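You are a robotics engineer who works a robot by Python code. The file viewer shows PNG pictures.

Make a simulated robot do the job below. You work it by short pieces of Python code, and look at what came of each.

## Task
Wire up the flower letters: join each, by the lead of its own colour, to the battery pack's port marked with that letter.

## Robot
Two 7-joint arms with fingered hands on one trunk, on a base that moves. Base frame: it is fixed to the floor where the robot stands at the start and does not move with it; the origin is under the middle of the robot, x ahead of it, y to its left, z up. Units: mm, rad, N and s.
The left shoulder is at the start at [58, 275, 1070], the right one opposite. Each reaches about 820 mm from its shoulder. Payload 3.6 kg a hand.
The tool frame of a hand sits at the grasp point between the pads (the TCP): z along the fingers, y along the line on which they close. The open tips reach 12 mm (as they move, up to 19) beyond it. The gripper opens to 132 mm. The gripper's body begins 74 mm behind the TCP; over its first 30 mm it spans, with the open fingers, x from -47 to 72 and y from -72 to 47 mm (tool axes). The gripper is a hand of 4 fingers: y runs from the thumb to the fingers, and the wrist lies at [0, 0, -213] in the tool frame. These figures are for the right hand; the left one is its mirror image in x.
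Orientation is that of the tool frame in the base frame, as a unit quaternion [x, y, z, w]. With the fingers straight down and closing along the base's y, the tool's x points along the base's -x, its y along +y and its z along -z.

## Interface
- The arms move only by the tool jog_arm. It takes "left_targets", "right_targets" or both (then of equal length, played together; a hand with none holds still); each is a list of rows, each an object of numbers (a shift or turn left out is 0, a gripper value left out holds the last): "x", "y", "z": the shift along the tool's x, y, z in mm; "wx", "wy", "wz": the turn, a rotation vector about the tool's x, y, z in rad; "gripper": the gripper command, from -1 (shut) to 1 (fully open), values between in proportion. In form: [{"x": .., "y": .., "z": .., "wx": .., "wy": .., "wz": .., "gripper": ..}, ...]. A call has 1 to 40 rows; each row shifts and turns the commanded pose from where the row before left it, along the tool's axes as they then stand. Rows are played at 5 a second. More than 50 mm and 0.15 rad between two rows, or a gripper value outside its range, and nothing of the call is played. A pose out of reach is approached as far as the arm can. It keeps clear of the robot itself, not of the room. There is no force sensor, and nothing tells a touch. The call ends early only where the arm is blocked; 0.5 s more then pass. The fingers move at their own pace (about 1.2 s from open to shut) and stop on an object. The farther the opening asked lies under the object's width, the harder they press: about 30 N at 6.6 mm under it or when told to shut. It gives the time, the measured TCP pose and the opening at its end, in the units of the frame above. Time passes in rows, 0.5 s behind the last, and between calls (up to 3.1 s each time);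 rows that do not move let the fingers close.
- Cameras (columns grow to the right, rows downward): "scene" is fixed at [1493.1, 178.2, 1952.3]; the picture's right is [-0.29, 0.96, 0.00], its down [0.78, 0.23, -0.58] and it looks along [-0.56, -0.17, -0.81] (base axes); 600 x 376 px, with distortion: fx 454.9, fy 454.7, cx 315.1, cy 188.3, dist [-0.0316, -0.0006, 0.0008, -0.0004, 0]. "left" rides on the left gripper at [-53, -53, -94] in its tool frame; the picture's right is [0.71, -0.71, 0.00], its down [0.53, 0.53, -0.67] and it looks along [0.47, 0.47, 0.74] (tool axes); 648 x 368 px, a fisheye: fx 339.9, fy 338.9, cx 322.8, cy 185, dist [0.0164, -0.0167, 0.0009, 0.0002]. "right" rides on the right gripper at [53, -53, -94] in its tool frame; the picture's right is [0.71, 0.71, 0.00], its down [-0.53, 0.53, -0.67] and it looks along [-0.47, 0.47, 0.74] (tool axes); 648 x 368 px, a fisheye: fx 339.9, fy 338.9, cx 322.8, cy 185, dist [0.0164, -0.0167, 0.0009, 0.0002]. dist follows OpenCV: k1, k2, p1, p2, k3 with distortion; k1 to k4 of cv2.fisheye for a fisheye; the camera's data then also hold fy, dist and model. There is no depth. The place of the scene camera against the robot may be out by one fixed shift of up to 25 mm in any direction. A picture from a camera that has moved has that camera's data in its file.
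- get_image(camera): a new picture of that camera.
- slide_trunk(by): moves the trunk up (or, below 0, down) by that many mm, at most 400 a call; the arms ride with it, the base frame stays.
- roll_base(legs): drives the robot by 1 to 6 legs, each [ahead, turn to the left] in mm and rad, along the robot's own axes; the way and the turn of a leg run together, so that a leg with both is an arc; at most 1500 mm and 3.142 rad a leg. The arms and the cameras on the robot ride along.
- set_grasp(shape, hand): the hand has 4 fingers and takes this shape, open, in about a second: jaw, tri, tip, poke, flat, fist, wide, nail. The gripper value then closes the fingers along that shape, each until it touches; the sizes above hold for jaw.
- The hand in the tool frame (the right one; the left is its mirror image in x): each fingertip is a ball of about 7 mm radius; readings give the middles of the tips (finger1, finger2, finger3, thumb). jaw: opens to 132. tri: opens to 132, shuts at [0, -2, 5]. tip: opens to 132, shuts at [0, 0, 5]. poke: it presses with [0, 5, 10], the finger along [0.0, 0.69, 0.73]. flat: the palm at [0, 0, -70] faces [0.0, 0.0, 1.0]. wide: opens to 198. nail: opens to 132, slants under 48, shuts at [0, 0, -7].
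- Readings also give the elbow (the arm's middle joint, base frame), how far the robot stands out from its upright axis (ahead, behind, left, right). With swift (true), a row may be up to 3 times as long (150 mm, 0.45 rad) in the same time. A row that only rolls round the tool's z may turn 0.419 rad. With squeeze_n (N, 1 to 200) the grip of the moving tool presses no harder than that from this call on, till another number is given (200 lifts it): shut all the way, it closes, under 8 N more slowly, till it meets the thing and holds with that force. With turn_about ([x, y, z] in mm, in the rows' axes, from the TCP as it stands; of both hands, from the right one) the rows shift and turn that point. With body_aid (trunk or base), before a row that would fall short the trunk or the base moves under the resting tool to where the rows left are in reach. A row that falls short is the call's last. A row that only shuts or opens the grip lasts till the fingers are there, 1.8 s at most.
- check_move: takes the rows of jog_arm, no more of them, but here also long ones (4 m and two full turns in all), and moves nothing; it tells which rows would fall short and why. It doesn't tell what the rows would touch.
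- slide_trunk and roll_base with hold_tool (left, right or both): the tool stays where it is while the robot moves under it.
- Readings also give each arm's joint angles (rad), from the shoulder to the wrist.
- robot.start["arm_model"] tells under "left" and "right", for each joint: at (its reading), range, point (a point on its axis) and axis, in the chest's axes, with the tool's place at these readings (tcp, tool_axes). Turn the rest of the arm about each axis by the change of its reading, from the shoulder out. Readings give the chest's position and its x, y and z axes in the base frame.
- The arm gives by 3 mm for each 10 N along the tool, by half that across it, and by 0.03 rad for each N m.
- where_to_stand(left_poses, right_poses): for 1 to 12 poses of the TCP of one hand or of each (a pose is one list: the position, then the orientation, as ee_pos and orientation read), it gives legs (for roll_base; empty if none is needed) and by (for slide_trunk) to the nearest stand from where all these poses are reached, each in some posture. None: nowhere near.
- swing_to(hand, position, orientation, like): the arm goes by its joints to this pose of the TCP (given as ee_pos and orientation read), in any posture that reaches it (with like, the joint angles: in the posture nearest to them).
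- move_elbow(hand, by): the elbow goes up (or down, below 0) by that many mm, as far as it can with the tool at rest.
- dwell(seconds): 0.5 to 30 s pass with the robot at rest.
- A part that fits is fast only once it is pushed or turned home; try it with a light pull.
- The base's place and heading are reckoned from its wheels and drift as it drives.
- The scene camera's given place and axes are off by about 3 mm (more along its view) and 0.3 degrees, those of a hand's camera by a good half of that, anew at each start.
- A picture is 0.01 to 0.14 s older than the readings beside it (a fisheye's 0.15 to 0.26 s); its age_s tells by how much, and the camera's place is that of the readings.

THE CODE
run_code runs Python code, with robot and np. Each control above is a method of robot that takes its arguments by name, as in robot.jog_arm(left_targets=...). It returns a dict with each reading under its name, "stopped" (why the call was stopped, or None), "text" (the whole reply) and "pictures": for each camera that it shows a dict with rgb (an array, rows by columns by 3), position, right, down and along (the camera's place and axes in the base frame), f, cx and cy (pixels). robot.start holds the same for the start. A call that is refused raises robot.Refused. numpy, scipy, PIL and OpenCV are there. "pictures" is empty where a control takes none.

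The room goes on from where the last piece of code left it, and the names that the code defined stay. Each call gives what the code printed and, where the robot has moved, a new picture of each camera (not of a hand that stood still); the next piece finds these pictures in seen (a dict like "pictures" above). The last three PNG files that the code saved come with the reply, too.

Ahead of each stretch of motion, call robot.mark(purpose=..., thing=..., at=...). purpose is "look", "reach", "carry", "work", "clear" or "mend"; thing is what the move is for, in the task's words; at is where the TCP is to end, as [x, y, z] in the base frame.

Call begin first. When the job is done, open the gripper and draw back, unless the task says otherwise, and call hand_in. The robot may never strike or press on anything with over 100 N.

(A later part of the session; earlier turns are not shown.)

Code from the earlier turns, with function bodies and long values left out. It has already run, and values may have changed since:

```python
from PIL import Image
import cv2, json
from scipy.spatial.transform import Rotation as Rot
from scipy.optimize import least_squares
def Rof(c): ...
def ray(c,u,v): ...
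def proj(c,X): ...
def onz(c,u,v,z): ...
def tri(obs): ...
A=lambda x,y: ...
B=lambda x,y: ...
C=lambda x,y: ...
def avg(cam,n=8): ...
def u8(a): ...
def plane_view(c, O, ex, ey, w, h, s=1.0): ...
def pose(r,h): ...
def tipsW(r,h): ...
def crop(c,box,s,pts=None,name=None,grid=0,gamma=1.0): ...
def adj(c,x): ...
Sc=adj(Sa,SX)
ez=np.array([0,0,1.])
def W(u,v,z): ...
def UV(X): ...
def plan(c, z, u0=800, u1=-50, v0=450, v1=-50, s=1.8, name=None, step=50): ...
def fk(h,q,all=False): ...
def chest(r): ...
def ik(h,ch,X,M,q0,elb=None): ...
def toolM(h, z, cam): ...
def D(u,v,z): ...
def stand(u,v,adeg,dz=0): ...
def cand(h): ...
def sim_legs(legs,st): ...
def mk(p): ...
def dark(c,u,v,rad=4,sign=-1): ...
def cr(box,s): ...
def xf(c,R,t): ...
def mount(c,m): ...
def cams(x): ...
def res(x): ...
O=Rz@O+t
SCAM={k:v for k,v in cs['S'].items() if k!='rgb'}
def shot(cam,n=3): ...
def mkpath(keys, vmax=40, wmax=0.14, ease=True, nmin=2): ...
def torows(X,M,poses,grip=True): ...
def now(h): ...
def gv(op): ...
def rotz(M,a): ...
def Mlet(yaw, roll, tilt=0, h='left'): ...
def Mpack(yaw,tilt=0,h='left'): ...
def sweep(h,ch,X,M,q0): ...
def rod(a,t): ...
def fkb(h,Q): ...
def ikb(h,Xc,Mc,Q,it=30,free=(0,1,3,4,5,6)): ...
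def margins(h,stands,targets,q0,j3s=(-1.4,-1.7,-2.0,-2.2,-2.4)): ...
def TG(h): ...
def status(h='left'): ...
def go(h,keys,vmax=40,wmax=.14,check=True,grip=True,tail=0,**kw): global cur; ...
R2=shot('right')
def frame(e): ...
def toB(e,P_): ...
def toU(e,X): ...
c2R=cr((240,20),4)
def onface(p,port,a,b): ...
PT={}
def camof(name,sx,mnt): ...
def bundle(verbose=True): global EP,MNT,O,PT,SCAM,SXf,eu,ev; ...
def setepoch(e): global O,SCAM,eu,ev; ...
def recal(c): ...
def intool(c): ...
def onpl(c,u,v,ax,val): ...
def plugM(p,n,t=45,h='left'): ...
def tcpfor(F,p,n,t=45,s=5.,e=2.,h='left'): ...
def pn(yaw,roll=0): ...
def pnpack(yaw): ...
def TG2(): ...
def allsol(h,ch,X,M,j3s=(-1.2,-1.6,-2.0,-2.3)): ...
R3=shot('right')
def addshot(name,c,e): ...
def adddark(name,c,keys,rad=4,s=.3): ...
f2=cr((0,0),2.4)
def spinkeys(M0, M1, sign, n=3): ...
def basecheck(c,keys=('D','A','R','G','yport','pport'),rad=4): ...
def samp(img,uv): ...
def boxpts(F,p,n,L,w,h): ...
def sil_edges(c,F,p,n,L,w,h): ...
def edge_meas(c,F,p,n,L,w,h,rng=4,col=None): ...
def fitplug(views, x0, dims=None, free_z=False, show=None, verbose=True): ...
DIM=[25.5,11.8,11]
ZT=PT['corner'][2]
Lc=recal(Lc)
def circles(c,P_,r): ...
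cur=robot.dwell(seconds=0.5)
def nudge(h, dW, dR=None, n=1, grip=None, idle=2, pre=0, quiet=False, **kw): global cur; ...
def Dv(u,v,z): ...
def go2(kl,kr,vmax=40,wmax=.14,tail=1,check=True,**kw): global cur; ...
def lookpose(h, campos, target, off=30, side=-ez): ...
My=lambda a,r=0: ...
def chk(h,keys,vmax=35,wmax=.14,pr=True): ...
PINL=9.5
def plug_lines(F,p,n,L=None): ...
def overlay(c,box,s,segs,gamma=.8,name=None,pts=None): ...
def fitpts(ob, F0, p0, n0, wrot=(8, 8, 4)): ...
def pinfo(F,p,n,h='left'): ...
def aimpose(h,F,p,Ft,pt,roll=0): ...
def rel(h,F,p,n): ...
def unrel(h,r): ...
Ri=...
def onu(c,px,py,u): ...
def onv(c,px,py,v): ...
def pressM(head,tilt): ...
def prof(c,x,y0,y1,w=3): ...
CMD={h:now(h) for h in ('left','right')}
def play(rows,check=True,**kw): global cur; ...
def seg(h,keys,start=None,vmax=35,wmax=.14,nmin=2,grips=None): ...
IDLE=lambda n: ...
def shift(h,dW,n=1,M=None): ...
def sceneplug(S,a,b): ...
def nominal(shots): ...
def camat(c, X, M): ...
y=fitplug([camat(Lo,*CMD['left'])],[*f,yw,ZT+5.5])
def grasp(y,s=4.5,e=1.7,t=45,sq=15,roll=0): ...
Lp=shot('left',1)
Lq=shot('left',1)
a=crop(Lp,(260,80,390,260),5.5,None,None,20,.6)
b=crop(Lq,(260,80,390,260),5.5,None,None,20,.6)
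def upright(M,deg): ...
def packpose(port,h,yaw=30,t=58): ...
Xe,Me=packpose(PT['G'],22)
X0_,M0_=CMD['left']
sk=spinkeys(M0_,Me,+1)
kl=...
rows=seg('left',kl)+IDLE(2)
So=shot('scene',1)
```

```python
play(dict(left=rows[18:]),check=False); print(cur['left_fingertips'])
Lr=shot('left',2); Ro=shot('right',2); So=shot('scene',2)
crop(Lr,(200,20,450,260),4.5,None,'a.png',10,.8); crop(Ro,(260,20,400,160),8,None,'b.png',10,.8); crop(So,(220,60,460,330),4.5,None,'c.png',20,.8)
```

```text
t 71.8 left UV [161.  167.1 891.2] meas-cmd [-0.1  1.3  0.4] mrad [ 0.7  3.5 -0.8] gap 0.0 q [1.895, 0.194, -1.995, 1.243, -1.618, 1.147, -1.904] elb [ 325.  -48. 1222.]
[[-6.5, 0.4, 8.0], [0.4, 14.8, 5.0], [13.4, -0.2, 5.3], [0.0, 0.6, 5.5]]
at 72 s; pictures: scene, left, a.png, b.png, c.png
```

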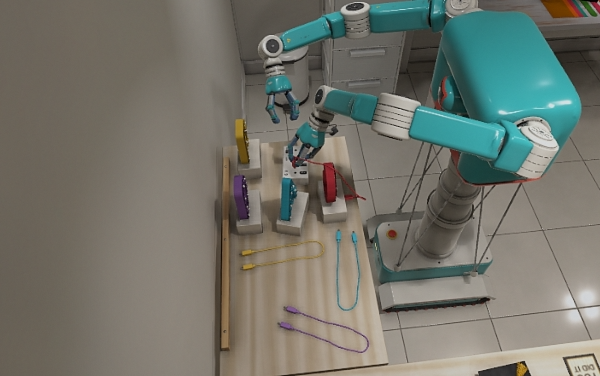

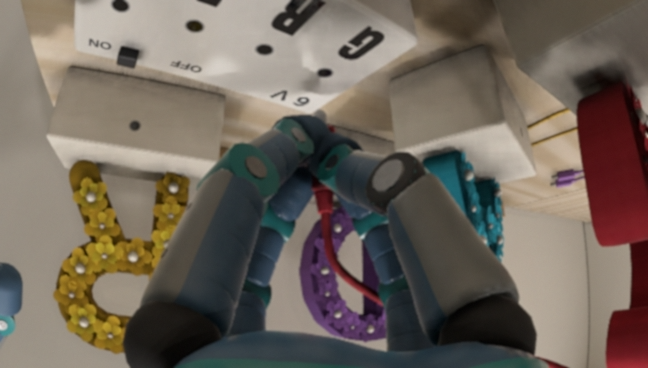

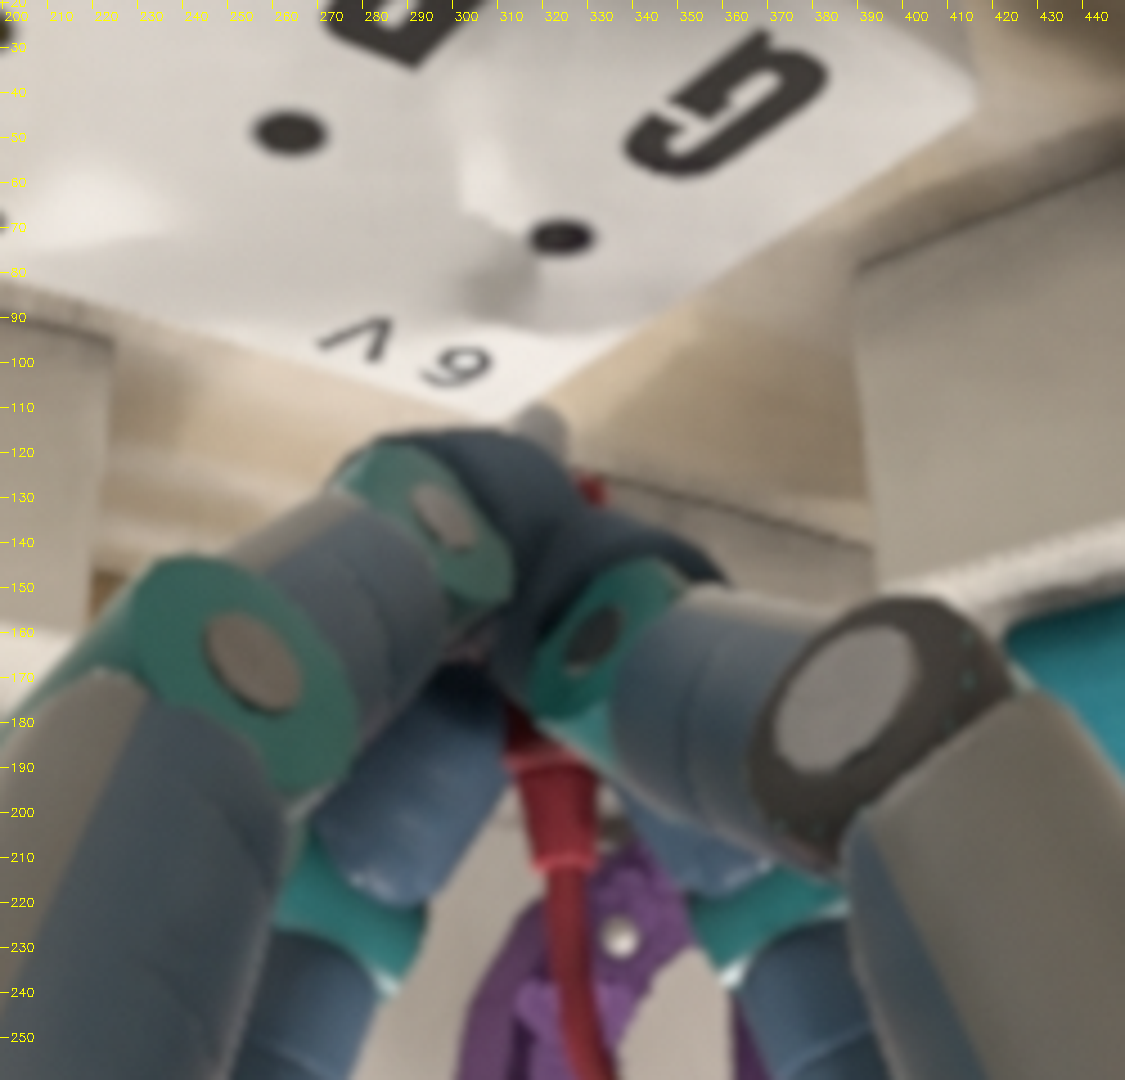

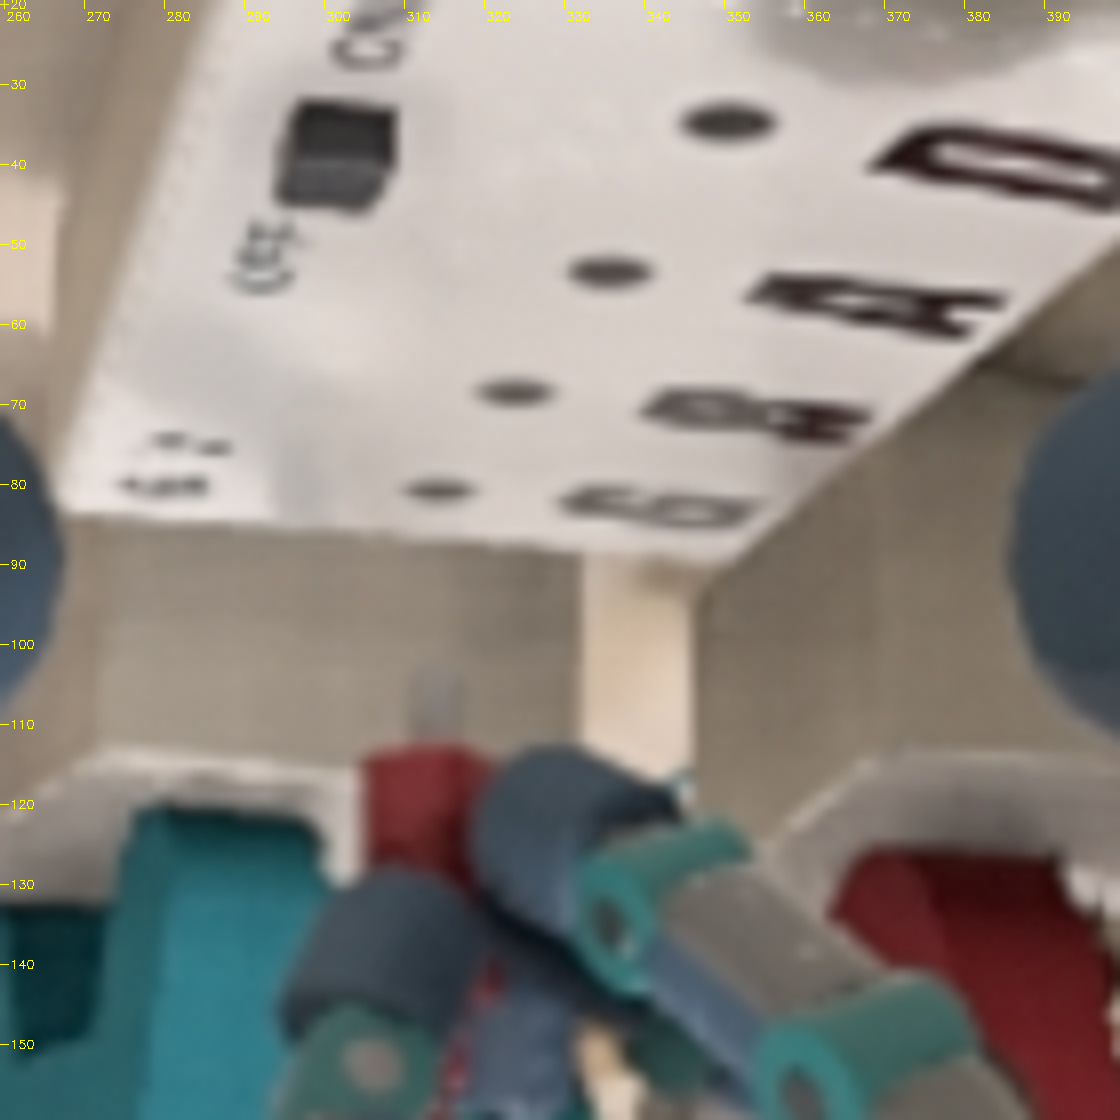

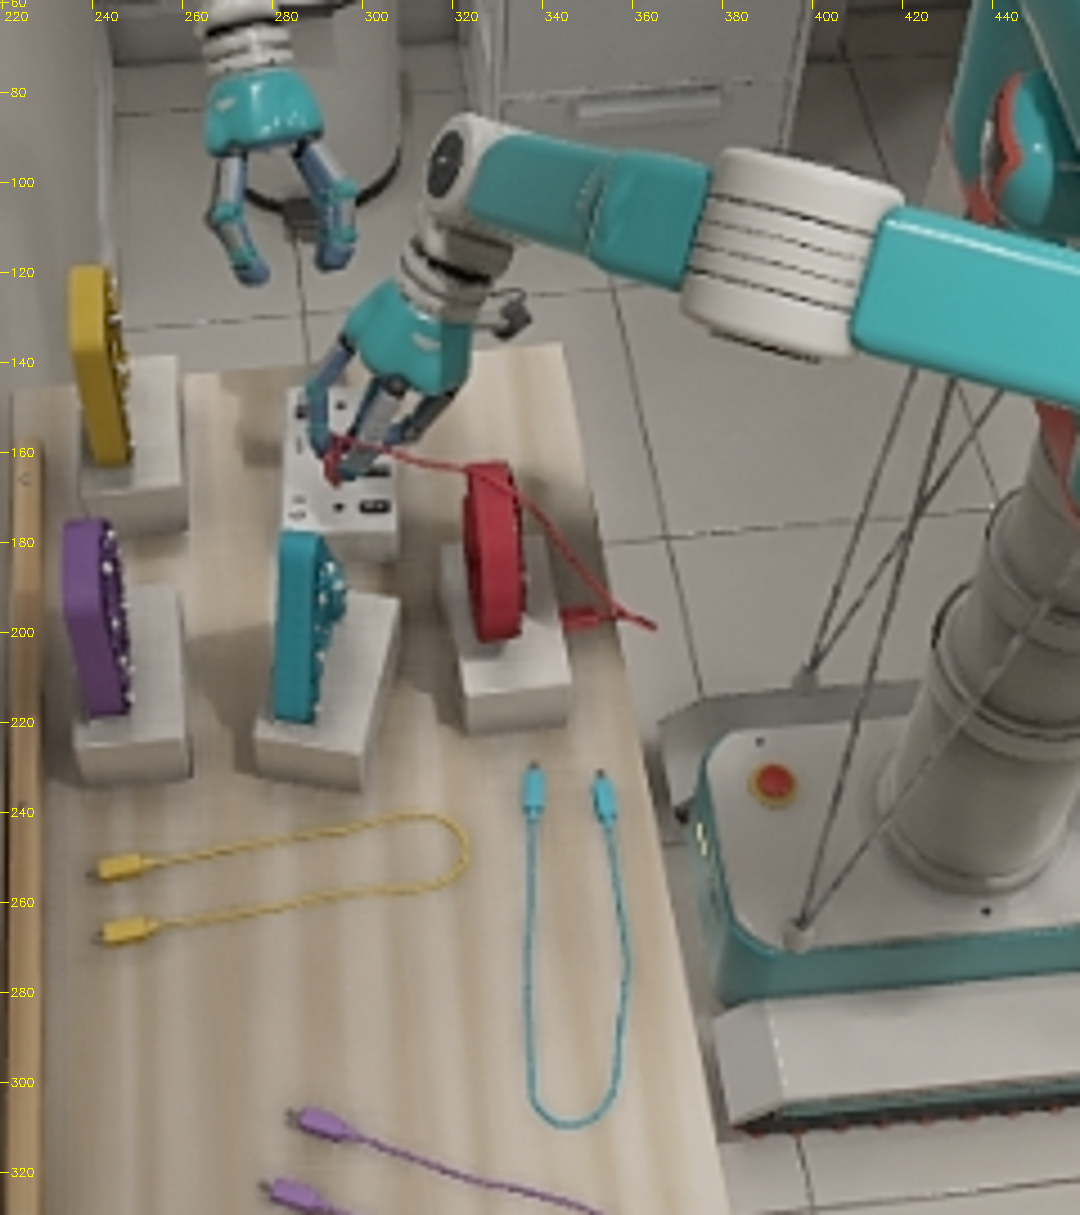

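```python
def refine(c,ob,sp=1.2,sr=.003):
    P_=np.array([o[0] for o in ob]); uv=np.array([o[1] for o in ob])
    f=least_squares(lambda x:np.r_[((proj(mount(c,x),P_)-uv)/.3).ravel(),x[:3]/sp,x[3:]/sr],np.zeros(6),x_scale=[1,1,1,.003,.003,.003])
    print('refine',f.x[:3],f.x[3:]*1e3,'res px',(f.fun[:-6]*.3).round(1)); return mount(c,f.x)
def blob(c,u,v,rad):
    # centre of a dark spot: half-level area within rad
    g=c['rgb'].astype(float).mean(2)
    for it in range(3):
        Y,X=np.mgrid[-rad:rad+.01:.25,-rad:rad+.01:.25]; uv=np.stack([X+u,Y+v],-1); p=samp(g,uv); d=np.hypot(X,Y)
        ring=(d>rad-1)&(d<=rad); A_=np.c_[np.ones(ring.sum()),X[ring],Y[ring]]; co=np.linalg.lstsq(A_,p[ring],rcond=None)[0]; q=p/(co[0]+co[1]*X+co[2]*Y)
        lo=q[d<rad-1].min(); w=np.clip(((1+lo)/2-q)/(.25*(1-lo))+.5,0,1)*(d<rad-.5); u+=(w*X).sum()/w.sum(); v+=(w*Y).sum()/w.sum()
    return np.array([u,v])
def ports_obs(c,guess):
    return [(W(*PT[k]),blob(c,*g)) for k,g in guess.items()]
oL=ports_obs(Lr,dict(G=(324,72.5,12),R=(264,49,13),A=(195,27,14),yport=(135,125,9)))
oR=ports_obs(Ro,dict(G=(314,81,6),R=(324,68.5,7),A=(335.5,53.5,8),D=(350.5,34.7,9)))
Lr2=refine(camat(Lr,*CMD['left']),oL); Ro2=refine(camat(Ro,*CMD['right']),oR)
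crop(Ro,(295,90,335,155),18,None,'a.png',5,.9)
```

```text
refine [ 0.6 -1.   1.3] [ 1.1 -4.6  4.4] res px [-0.1  0.  -0.1  0.1  0.3 -0.  -0.2 -0.2]
refine [-1.6 -0.2  0.5] [-1.   1.4 -1.2] res px [ 0.3  0.1  0.1 -0.  -0.  -0.1 -0.3 -0. ]
at 72 s; pictures: a.png
```

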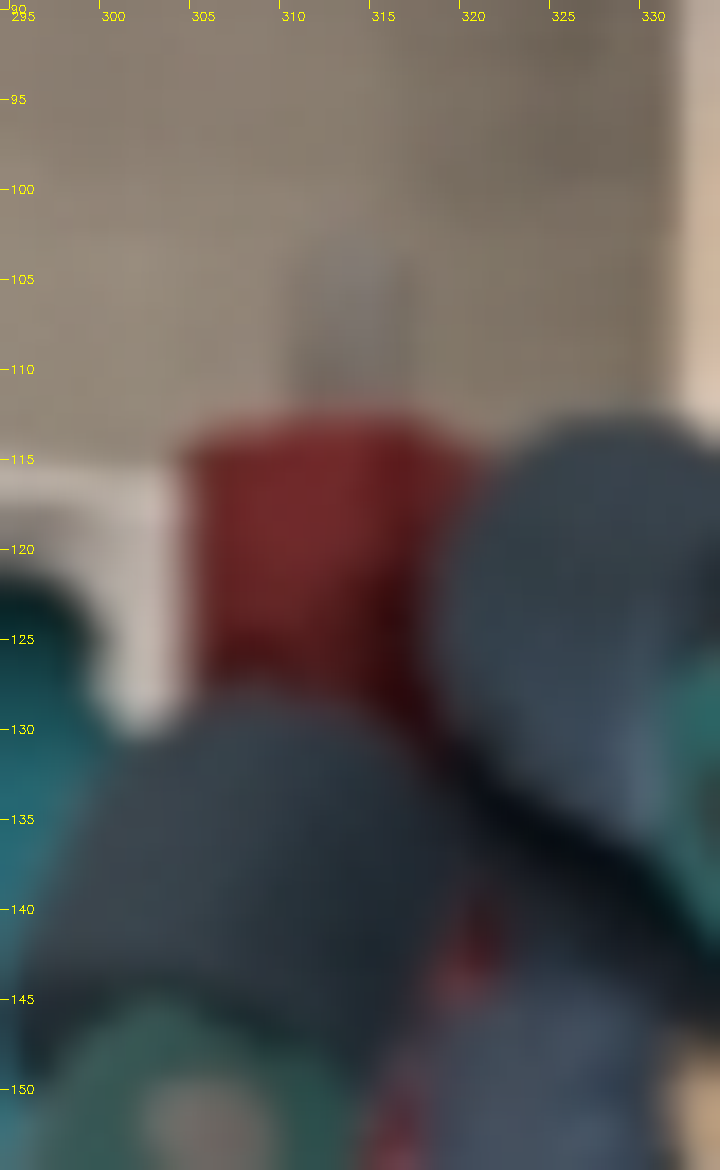

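```python
def fit6(ob,edges,F0,p0,n0,wrot=(8,20,3),show=None,boxes=None,gam=.7):
    # ob: (cam,point in plug axes,u,v,sigma); edges: (cam,u,v,sigma) points on a long silhouette edge of the body
    B0=np.c_[p0,np.cross(n0,p0),n0]
    def un(x): return F0+x[:3],B0@Rot.from_rotvec(np.radians(x[3:])).as_matrix()
    def res(x):
        F,Bm=un(x); o=[(proj(c,F+Bm@np.array(q,float))[0]-(u,v))/s for c,q,u,v,s in ob]
        V=boxpts(F,Bm[:,0],Bm[:,2],DIM[0],DIM[1]-.3,DIM[2]-.3)
        for c,u,v,s in edges:
            uv=proj(c,V); ds=[]
            for i in range(4):
                a,b=uv[i],uv[i+4]; nn=np.array([(b-a)[1],-(b-a)[0]])/np.linalg.norm(b-a); ds.append((np.array([u,v])-a)@nn)
            o.append([(min(ds) if np.mean(ds)>0 else max(ds))/s])
        return np.r_[np.concatenate(o),x[3]/wrot[2],x[4]/wrot[1],x[5]/wrot[0]]
    f=least_squares(res,np.zeros(6)); F,Bm=un(f.x); print('res',f.fun.round(1),'sd',np.sqrt(np.diag(np.linalg.inv(f.jac.T@f.jac))).round(1))
    F,p,n=F,Bm[:,0],Bm[:,2]
    if show:
        ims=[]
        for c in show:
            q=proj(c,F-8*p)[0].astype(int); r=int(32*340/np.linalg.norm(F-c['position'])); ims.append(cv2.resize(overlay(c,(q[0]-r,q[1]-r,q[0]+r,q[1]+r),750/(2*r),plug_lines(F,p,n),gam),(750,750)))
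        Image.fromarray(np.hstack(ims)).save('a.png')
    return F,p,n
def pinfo(F,p,n,h='left'):
    X,M=CMD[h]; pu=UV(O+p); a=M@np.array([-1,-1,0])/2**.5; l=np.cross(a,M[:,2])
    print('F',UV(F),'tip',UV(F+PINL*p),'dir',(100*pu).round(1),'| in hand t',round(np.degrees(np.arctan2(p@M[:,2],p@a)),1),'yaw',round(np.degrees(np.arcsin(p@l)),1),'F tool',M.T@(F-X))
def held0(t=60,Ft=(1.5,2.5,24.)):
    X,M=CMD['left']; a=M@np.array([-1,-1,0])/2**.5; z=M[:,2]; t=np.radians(t); return X+M@np.array(Ft),np.cos(t)*a+np.sin(t)*z,np.sin(t)*a-np.cos(t)*z
ob=[(Lr2,(PINL,0,0),319.2,110,.6),(Lr2,(-34.5,0,0),325,212,.7),(Lr2,(-25.5,0,0),322.5,188.5,1.5),(Ro2,(PINL,0,0),313.9,102.8,.5),(Ro2,(3,0,0),313.8,110,.7)]
ed=[(Ro2,304.4,116,.3),(Ro2,304.8,122,.3),(Ro2,305.2,127.5,.3)]
F,p,n=fit6(ob,ed,*held0(),show=[Lr2,Ro2]); pinfo(F,p,n); print(PT['G'])
```

```text
res [ 0.1 -0.  -0.3  0.7  0.7  0.7 -1.3 -1.3 -0.4 -0.2 -1.1 -0.4  0.4 -0.7 -0.   0.4] sd [0.2 0.2 0.2 2.9 1.  0.5]
F [166.8 180.3 869.1] tip [166.4 180.7 859.6] dir [ -3.6   4.2 -99.8] | in hand t 59.1 yaw 3.0 F tool [-0.6  2.6 26.6]
[168.  179.3 840.5]
at 72 s; pictures: a.png
```

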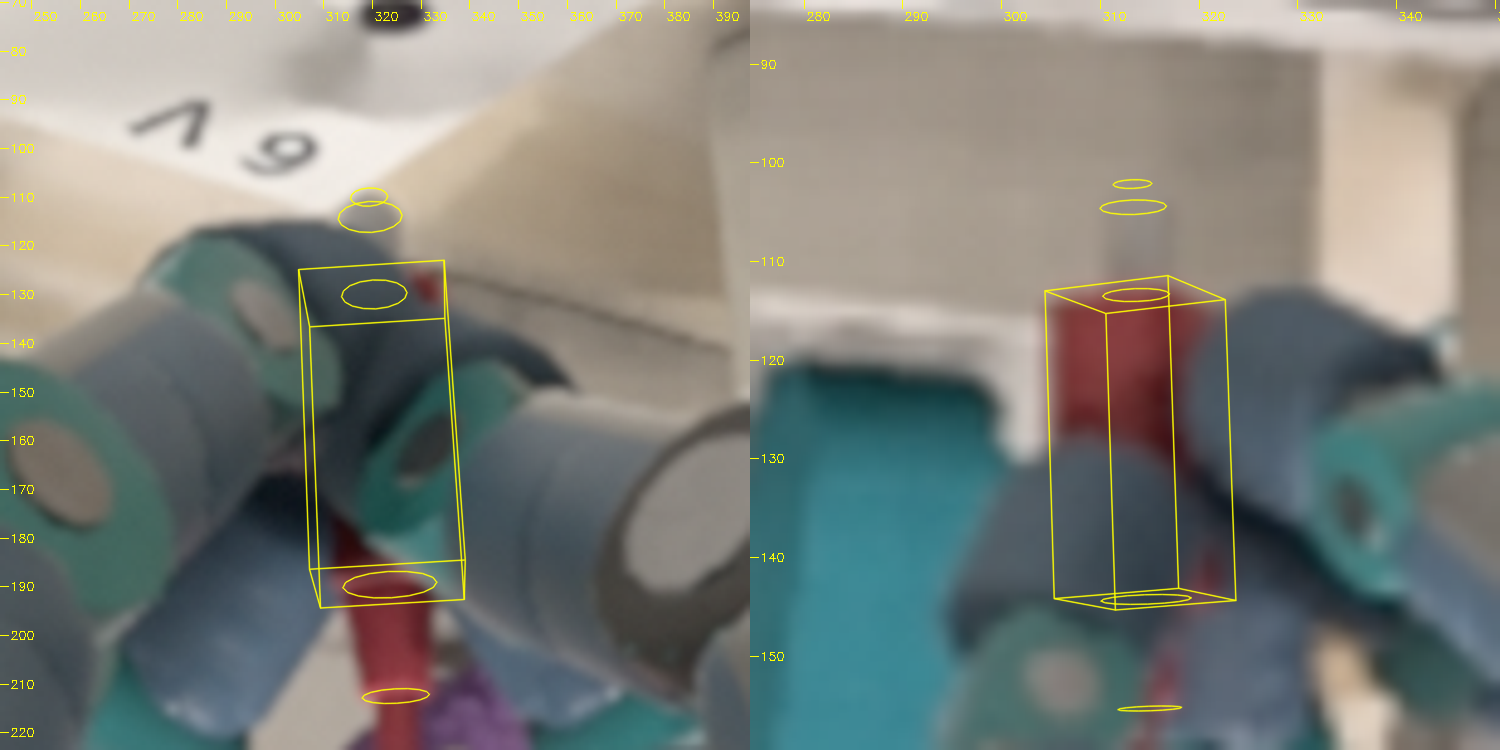

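```python
def aimC(F,p,Ft,pt,h='left'):
    X,M=CMD[h]; ax=np.cross(p,pt); an=np.arctan2(np.linalg.norm(ax),p@pt); R=Rot.from_rotvec(ax/max(np.linalg.norm(ax),1e-9)*an).as_matrix(); return Ft+R@(X-F),R@M
def relC(F,p,n,h='left'): X,M=CMD[h]; return M.T@(F-X),M.T@p,M.T@n
def unrelC(r,h='left'): X,M=CMD[h]; return X+M@r[0],M@r[1],M@r[2]
HELD=relC(F,p,n); Hp=W(*PT['G'])
Xt,Mt=aimC(F,p,Hp+(PINL+4)*ez,-ez)
robot.mark(purpose='work',thing='the red lead\'s second plug, into port G',at=list(Xt-13.5*ez))
play(dict(left=seg('left',[(Xt,Mt)],vmax=7,wmax=.05)+IDLE(2))); print(cur['left_fingertips'])
Ls=shot('left',2); Rp=shot('right',2)
Image.fromarray(np.hstack([crop(Ls,(295,80,345,140),14,None,None,5,.9),crop(Rp,(297,70,332,112),20,None,None,5,.9)])).save('a.png')
```

```text
t 73.5 left UV [161.1 166.6 876.6] meas-cmd [-0.5  0.8  0.5] mrad [-5.1  2.6  0.2] gap 0.0 q [1.859, 0.155, -1.997, 1.169, -1.592, 1.173, -1.97] elb [ 319.  -46. 1203.]
[[-6.5, 0.4, 8.0], [0.4, 14.8, 5.0], [13.4, -0.2, 5.3], [0.0, 0.6, 5.5]]
at 73 s; pictures: scene, left, a.png
```

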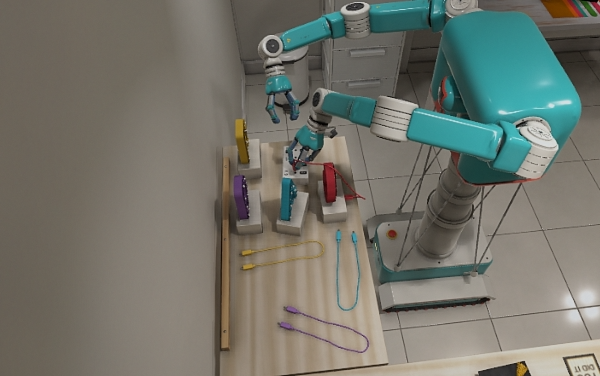

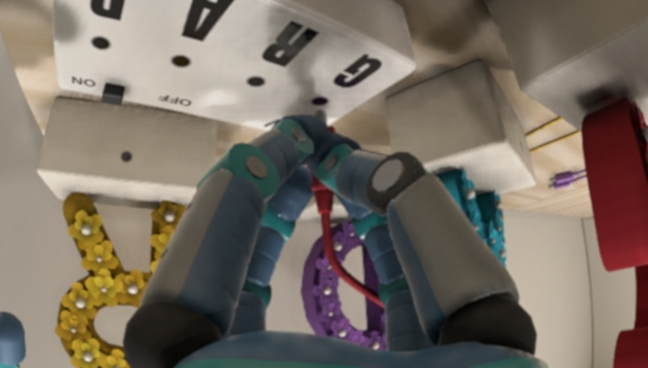

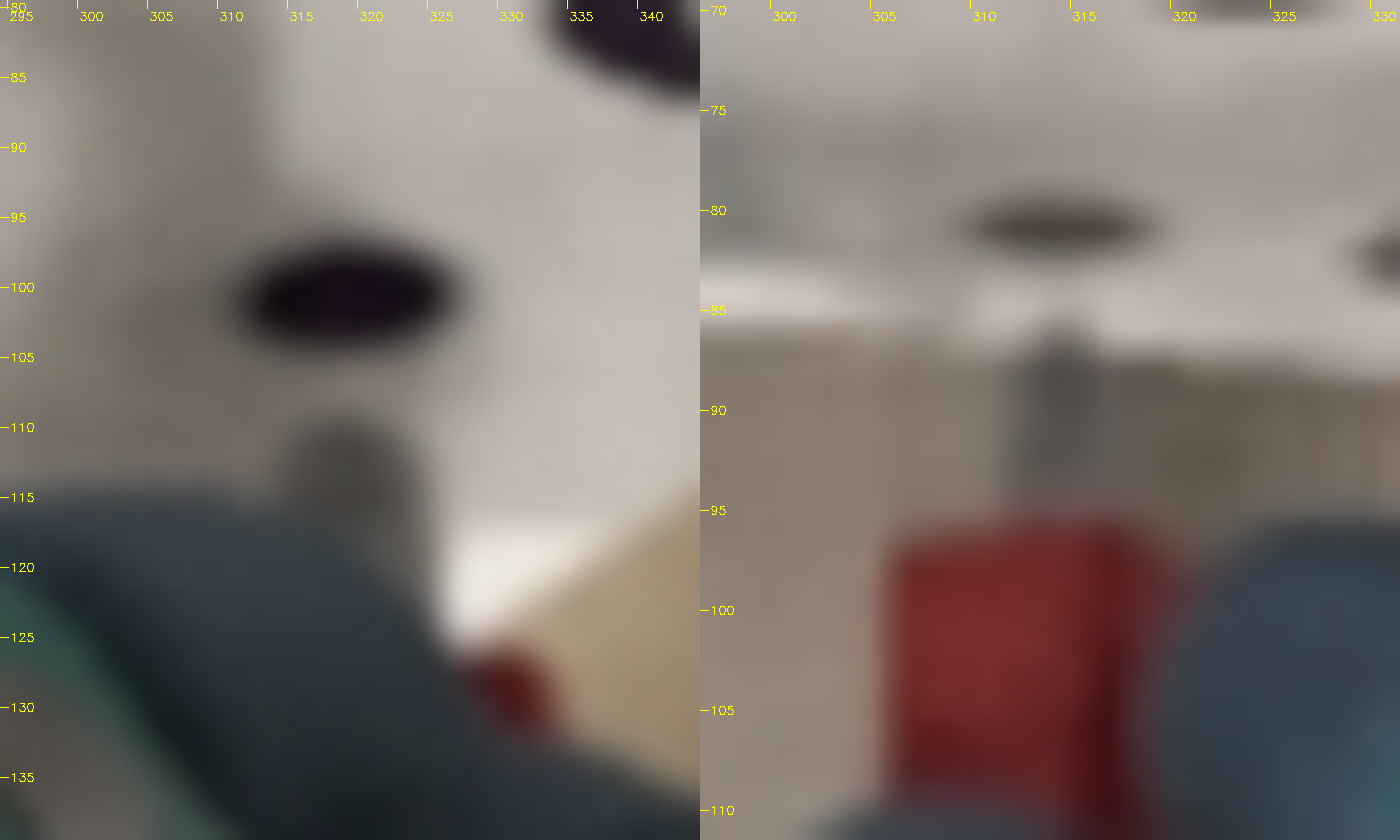

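```python
play(dict(left=shift('left',-9*ez,3)+shift('left',-8*ez,3)+IDLE(2))); print(cur['left_fingertips'])
Lt_=shot('left',2); Rq=shot('right',2)
Image.fromarray(np.hstack([crop(Lt_,(285,95,365,225),6.4,None,None,10,.7),crop(Rq,(290,62,345,114),16,None,None,5,.8)])).save('a.png')
```

```text
t 75.6 left UV [160.9 166.2 862.8] meas-cmd [-0.6  0.3  3.7] mrad [-3.2  2.8  0.6] gap 0.0 q [1.831, 0.133, -2.007, 1.14, -1.604, 1.164, -1.967] elb [ 317.  -47. 1194.]
[[-6.5, 0.4, 8.0], [0.4, 14.8, 5.0], [13.4, -0.2, 5.3], [0.0, 0.9, 5.9]]
at 76 s; pictures: scene, left, a.png
```

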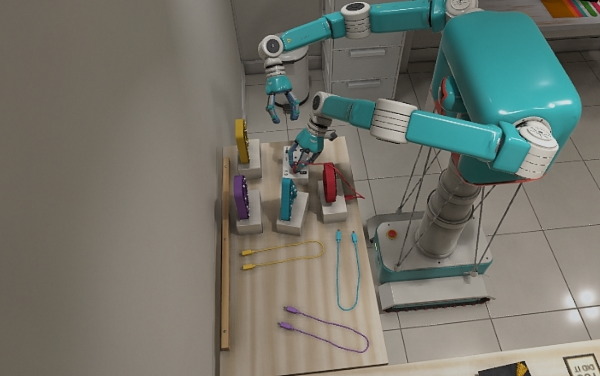

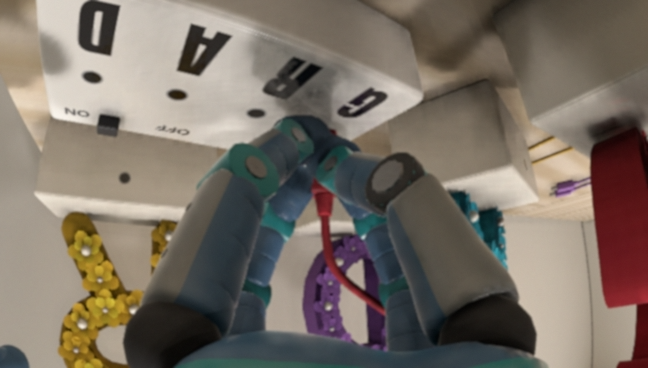

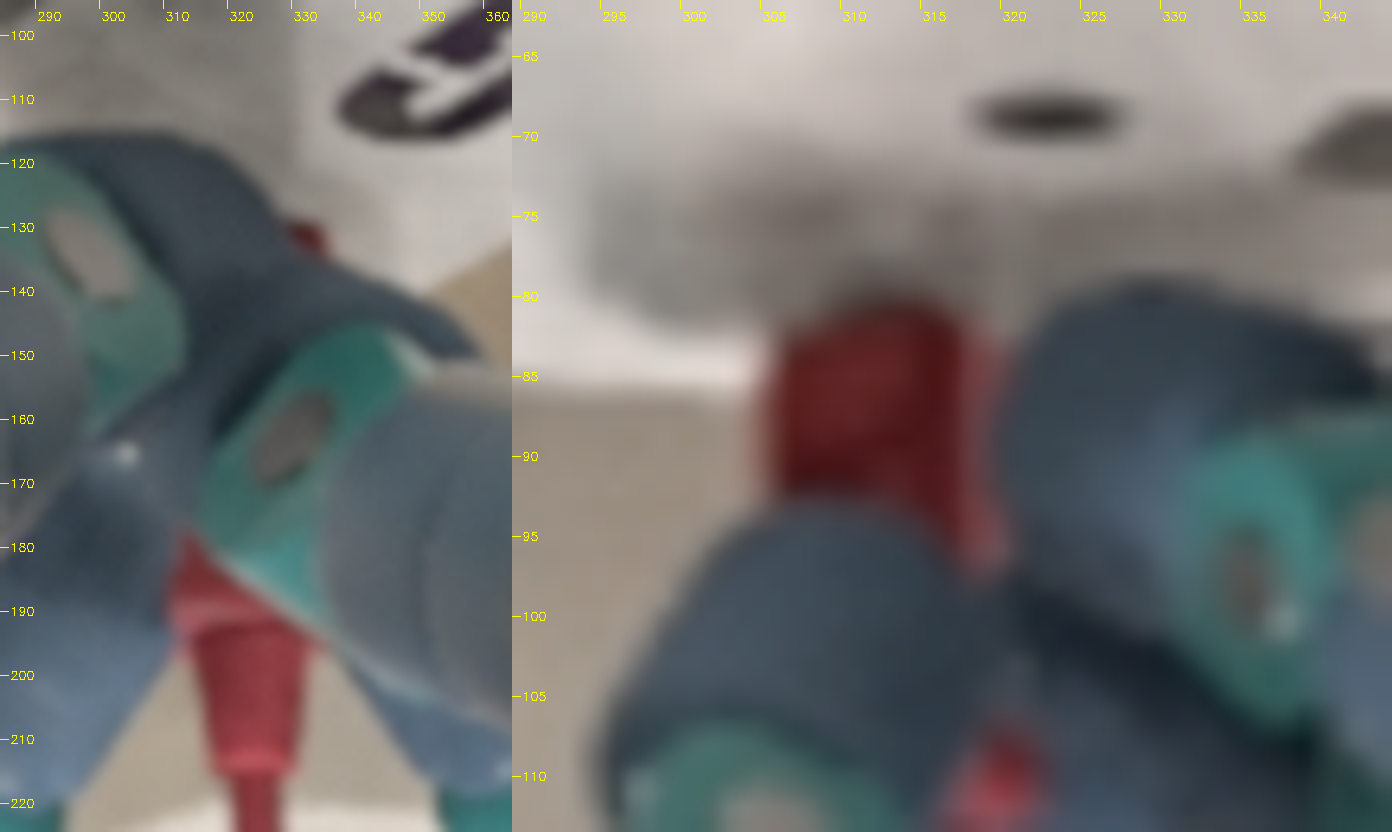

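```python
play(dict(left=shift('left',-3*ez,2)+IDLE(2))); print(cur['left_fingertips'])
Lu=shot('left',2); Rr=shot('right',2)
bx=(295,64,335,104); Image.fromarray(np.hstack([crop(Rq,bx,18,None,None,5,.8),crop(Rr,bx,18,None,None,5,.8)])).save('a.png')
def redge(c,x,y0,y1,w=1,ch=(1,-1,0)):
    g=c['rgb'][y0:y1,x-w:x+w+1].astype(float).mean(1)@np.array(ch); d=np.abs(np.gradient(g)); m=np.argmax(d); s=slice(max(m-3,0),m+4); return round(float(y0+(d[s]@np.arange(len(d))[s])/d[s].sum()),2)
print([redge(c,314,72,88) for c in (Rq,Rr)],[blob(c,323.5,69,7) for c in (Rp,Rq,Rr)],[prof(c,325,208,222,1) for c in (Ls,Lt_,Lu)])
```

```text
t 76.9 left UV [160.6 165.8 861.9] meas-cmd [-0.9 -0.   5.8] mrad [-5.   0.7  0.5] gap 0.0 q [1.827, 0.131, -2.009, 1.14, -1.607, 1.161, -1.962] elb [ 315.  -44. 1194.]
[[-6.5, 0.4, 8.0], [0.4, 14.8, 5.0], [13.4, -0.2, 5.3], [0.0, 0.9, 5.9]]
[81.07, 79.29] [array([323.9,  68.6]), array([323.2,  68.8]), array([323.3,  68.7])] [np.float64(209.8109965635739), np.float64(214.4408831908832), np.float64(214.44910941475828)]
at 77 s; pictures: scene, a.png
```

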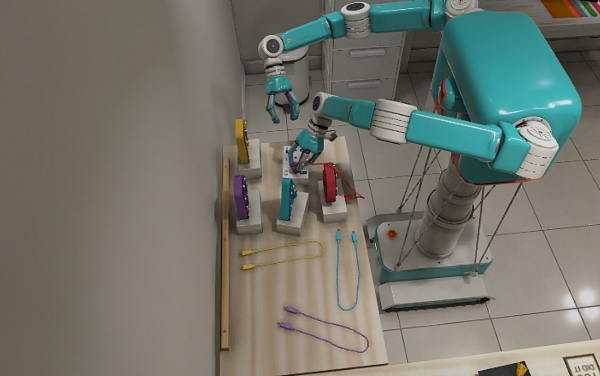

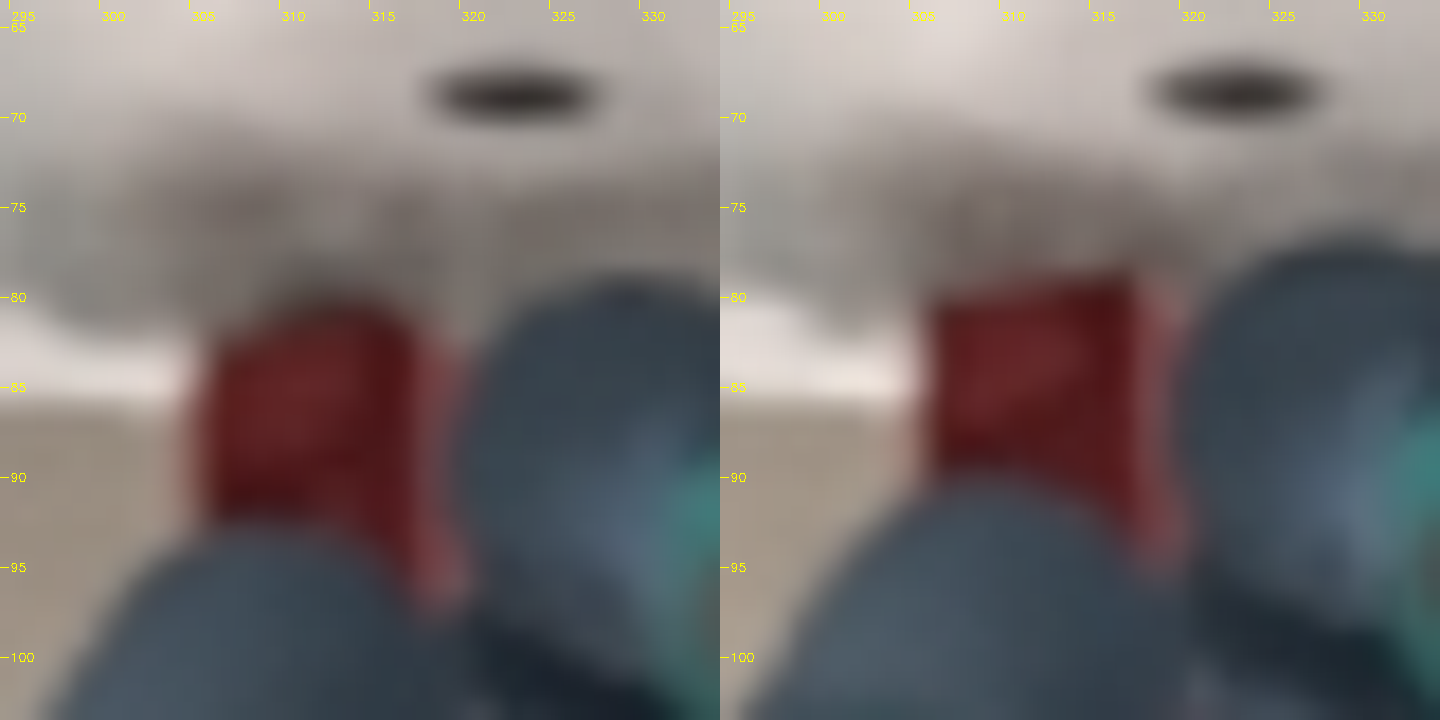

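```python
play(dict(left=shift('left',8*ez,4)+IDLE(2))); print(cur['left_fingertips'])
Lv=shot('left',2); Rs=shot('right',2)
Image.fromarray(np.hstack([crop(Rr,bx,18,None,None,5,.8),crop(Rs,bx,18,None,None,5,.8)])).save('a.png')
print([redge(c,314,72,88) for c in (Rr,Rs)],[(blob(c,323.5,69,7),blob(c,350.5,34.7,9)) for c in (Rr,Rs)],[prof(c,325,205,222,1) for c in (Lu,Lv)])
```

```text
t 78.6 left UV [162.1 166.7 862.3] meas-cmd [ 0.6  0.8 -1.8] mrad [4.7 5.5 1.9] gap 0.0 q [1.831, 0.136, -2.004, 1.138, -1.597, 1.166, -1.976] elb [ 315.  -46. 1195.]
[[-6.5, 0.4, 8.0], [0.4, 14.8, 5.0], [13.4, -0.2, 5.3], [0.6, 0.2, 4.6]]
[79.29, 79.22] [(array([323.3,  68.7]), array([349.6,  34.9])), (array([324. ,  68.7]), array([350.9,  34.7]))] [np.float64(214.44910941475828), np.float64(211.30286599535245)]
at 79 s; pictures: scene, a.png
```

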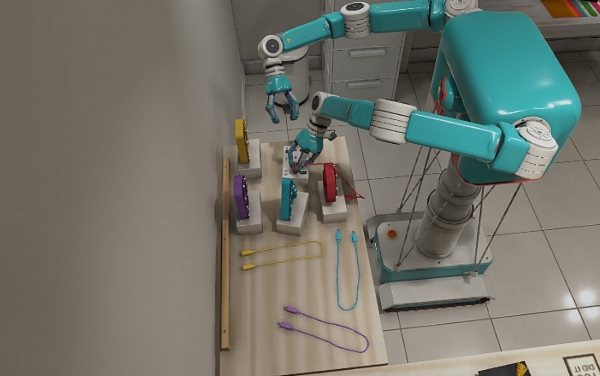

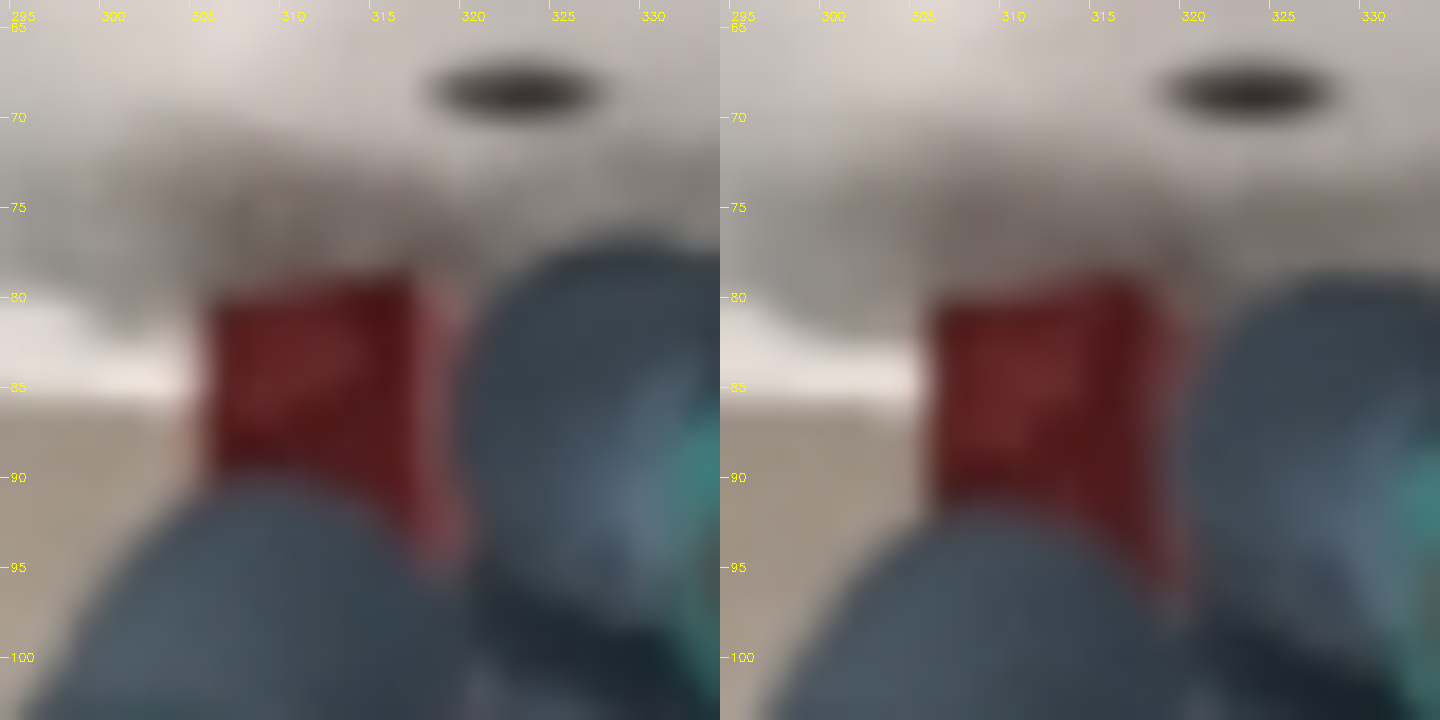

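```python
def handmodel(h='left',rad=(7,16,15,0)):
    # spheres (x,y,z,r) in the tool frame; rad: tip radii of finger1, finger2, finger3, thumb
    sx=-1 if h=='left' else 1; dirs=[(sx,0),(0,1),(-sx,0),(0,-1)]; S=[]
    for (dx,dy),r in zip(dirs,rad):
        pip=np.interp(r,[0,7,16,30,73],[33,37,43,52,60]); dip=np.interp(r,[0,7,16,30,73],[14,20,28,41,70])
        ch=[(r,5,7.4),(dip,-9,9),(pip,-32,10),(35,-78,9.5)]
        for a,b in zip(ch[:-1],ch[1:]):
            for k in np.linspace(0,1,6)[:-1]:
                q=np.array(a)*(1-k)+np.array(b)*k; S.append((dx*q[0],dy*q[0],q[1],q[2] if k==0 else 8))
        for z in (-86,-102): S.append((dx*29,dy*29,z,16))
    S+=[(0,0,-103,33),(0,0,-125,33),(0,0,-145,33),(0,0,-170,38),(0,0,-213,58)]
    for k in np.linspace(0,1,5): S.append((sx*(57-32*k),-(57-32*k),-100-12*k,17 if k==0 else 8))
    return np.array(S,float)
HM=handmodel()
def circ(c,X,r):
    d=X-c['position']; d/=np.linalg.norm(d); a=np.cross(d,[.3,.1,1]); a/=np.linalg.norm(a); b=np.cross(d,a)
    return np.array([X+r*(np.cos(t)*a+np.sin(t)*b) for t in np.linspace(0,2*np.pi,20)])
c=Ri; X,R_=pose(Ri['state'],'left'); overlay(c,(290,60,530,330),4.2,[circ(c,X+R_.apply(s[:3]),s[3]) for i,s in enumerate(HM) if i%17%5==0 or i>=68 or i%17>14],name='a.png')
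c=Rs; X,R_=pose(Rs['state'],'left'); overlay(c,(260,60,560,330),4.,[circ(c,X+R_.apply(s[:3]),s[3]) for i,s in enumerate(HM) if i%17%5==0 or i>=68 or i%17>14],name='b.png')
print('rail ends',UV(tri([(Sc:=dict(SCAM),*B(50,383)),(recal(R2),*c2R(222,575))])[0]), UV(onz(Sc,*B(28,381),830.5)),UV(onz(Sc,*B(72,378),830.5)))
print('rail front',UV(onz(Lc,*f2(780,116),ZT)),UV(onz(Lc,*f2(780,57),830.5)))
for n_,p_ in dict(BR=(296,457),FR=(446,348),FL=(624,550),BL=(485,636)).items(): print('pack',n_,UV(onz(recal(R3),*c2R(*p_),840.3)))
print('switch',UV(tri([(Ro2,301,42),(Lr2,128,60)])[0]))
print('yellow back',UV(onz(recal(R2),*c2R(207,492),852.7)),UV(onz(Sc,*B(141,478),852.7)),'purple back',UV(onz(Sc,*B(131,925),852.7)))
```

```text
rail ends [ 74.1 392.3 826.5] [ 76.7 398.6 830.5] [ 77.  381.4 830.5]
rail front [494.9 384.2 800.4] [495.  383.  830.5]
pack BR [ 56.  205.9 840.3]
pack FR [ 63.2 129.2 840.3]
pack FL [188.9 142.7 840.3]
pack BL [181.6 217.5 840.3]
switch [ 84.2 198.9 845. ]
yellow back [ 29.9 349.4 852.7] [148.2 351.6 852.7] purple back [345.3 356.2 852.7]
at 79 s; pictures: a.png, b.png
```

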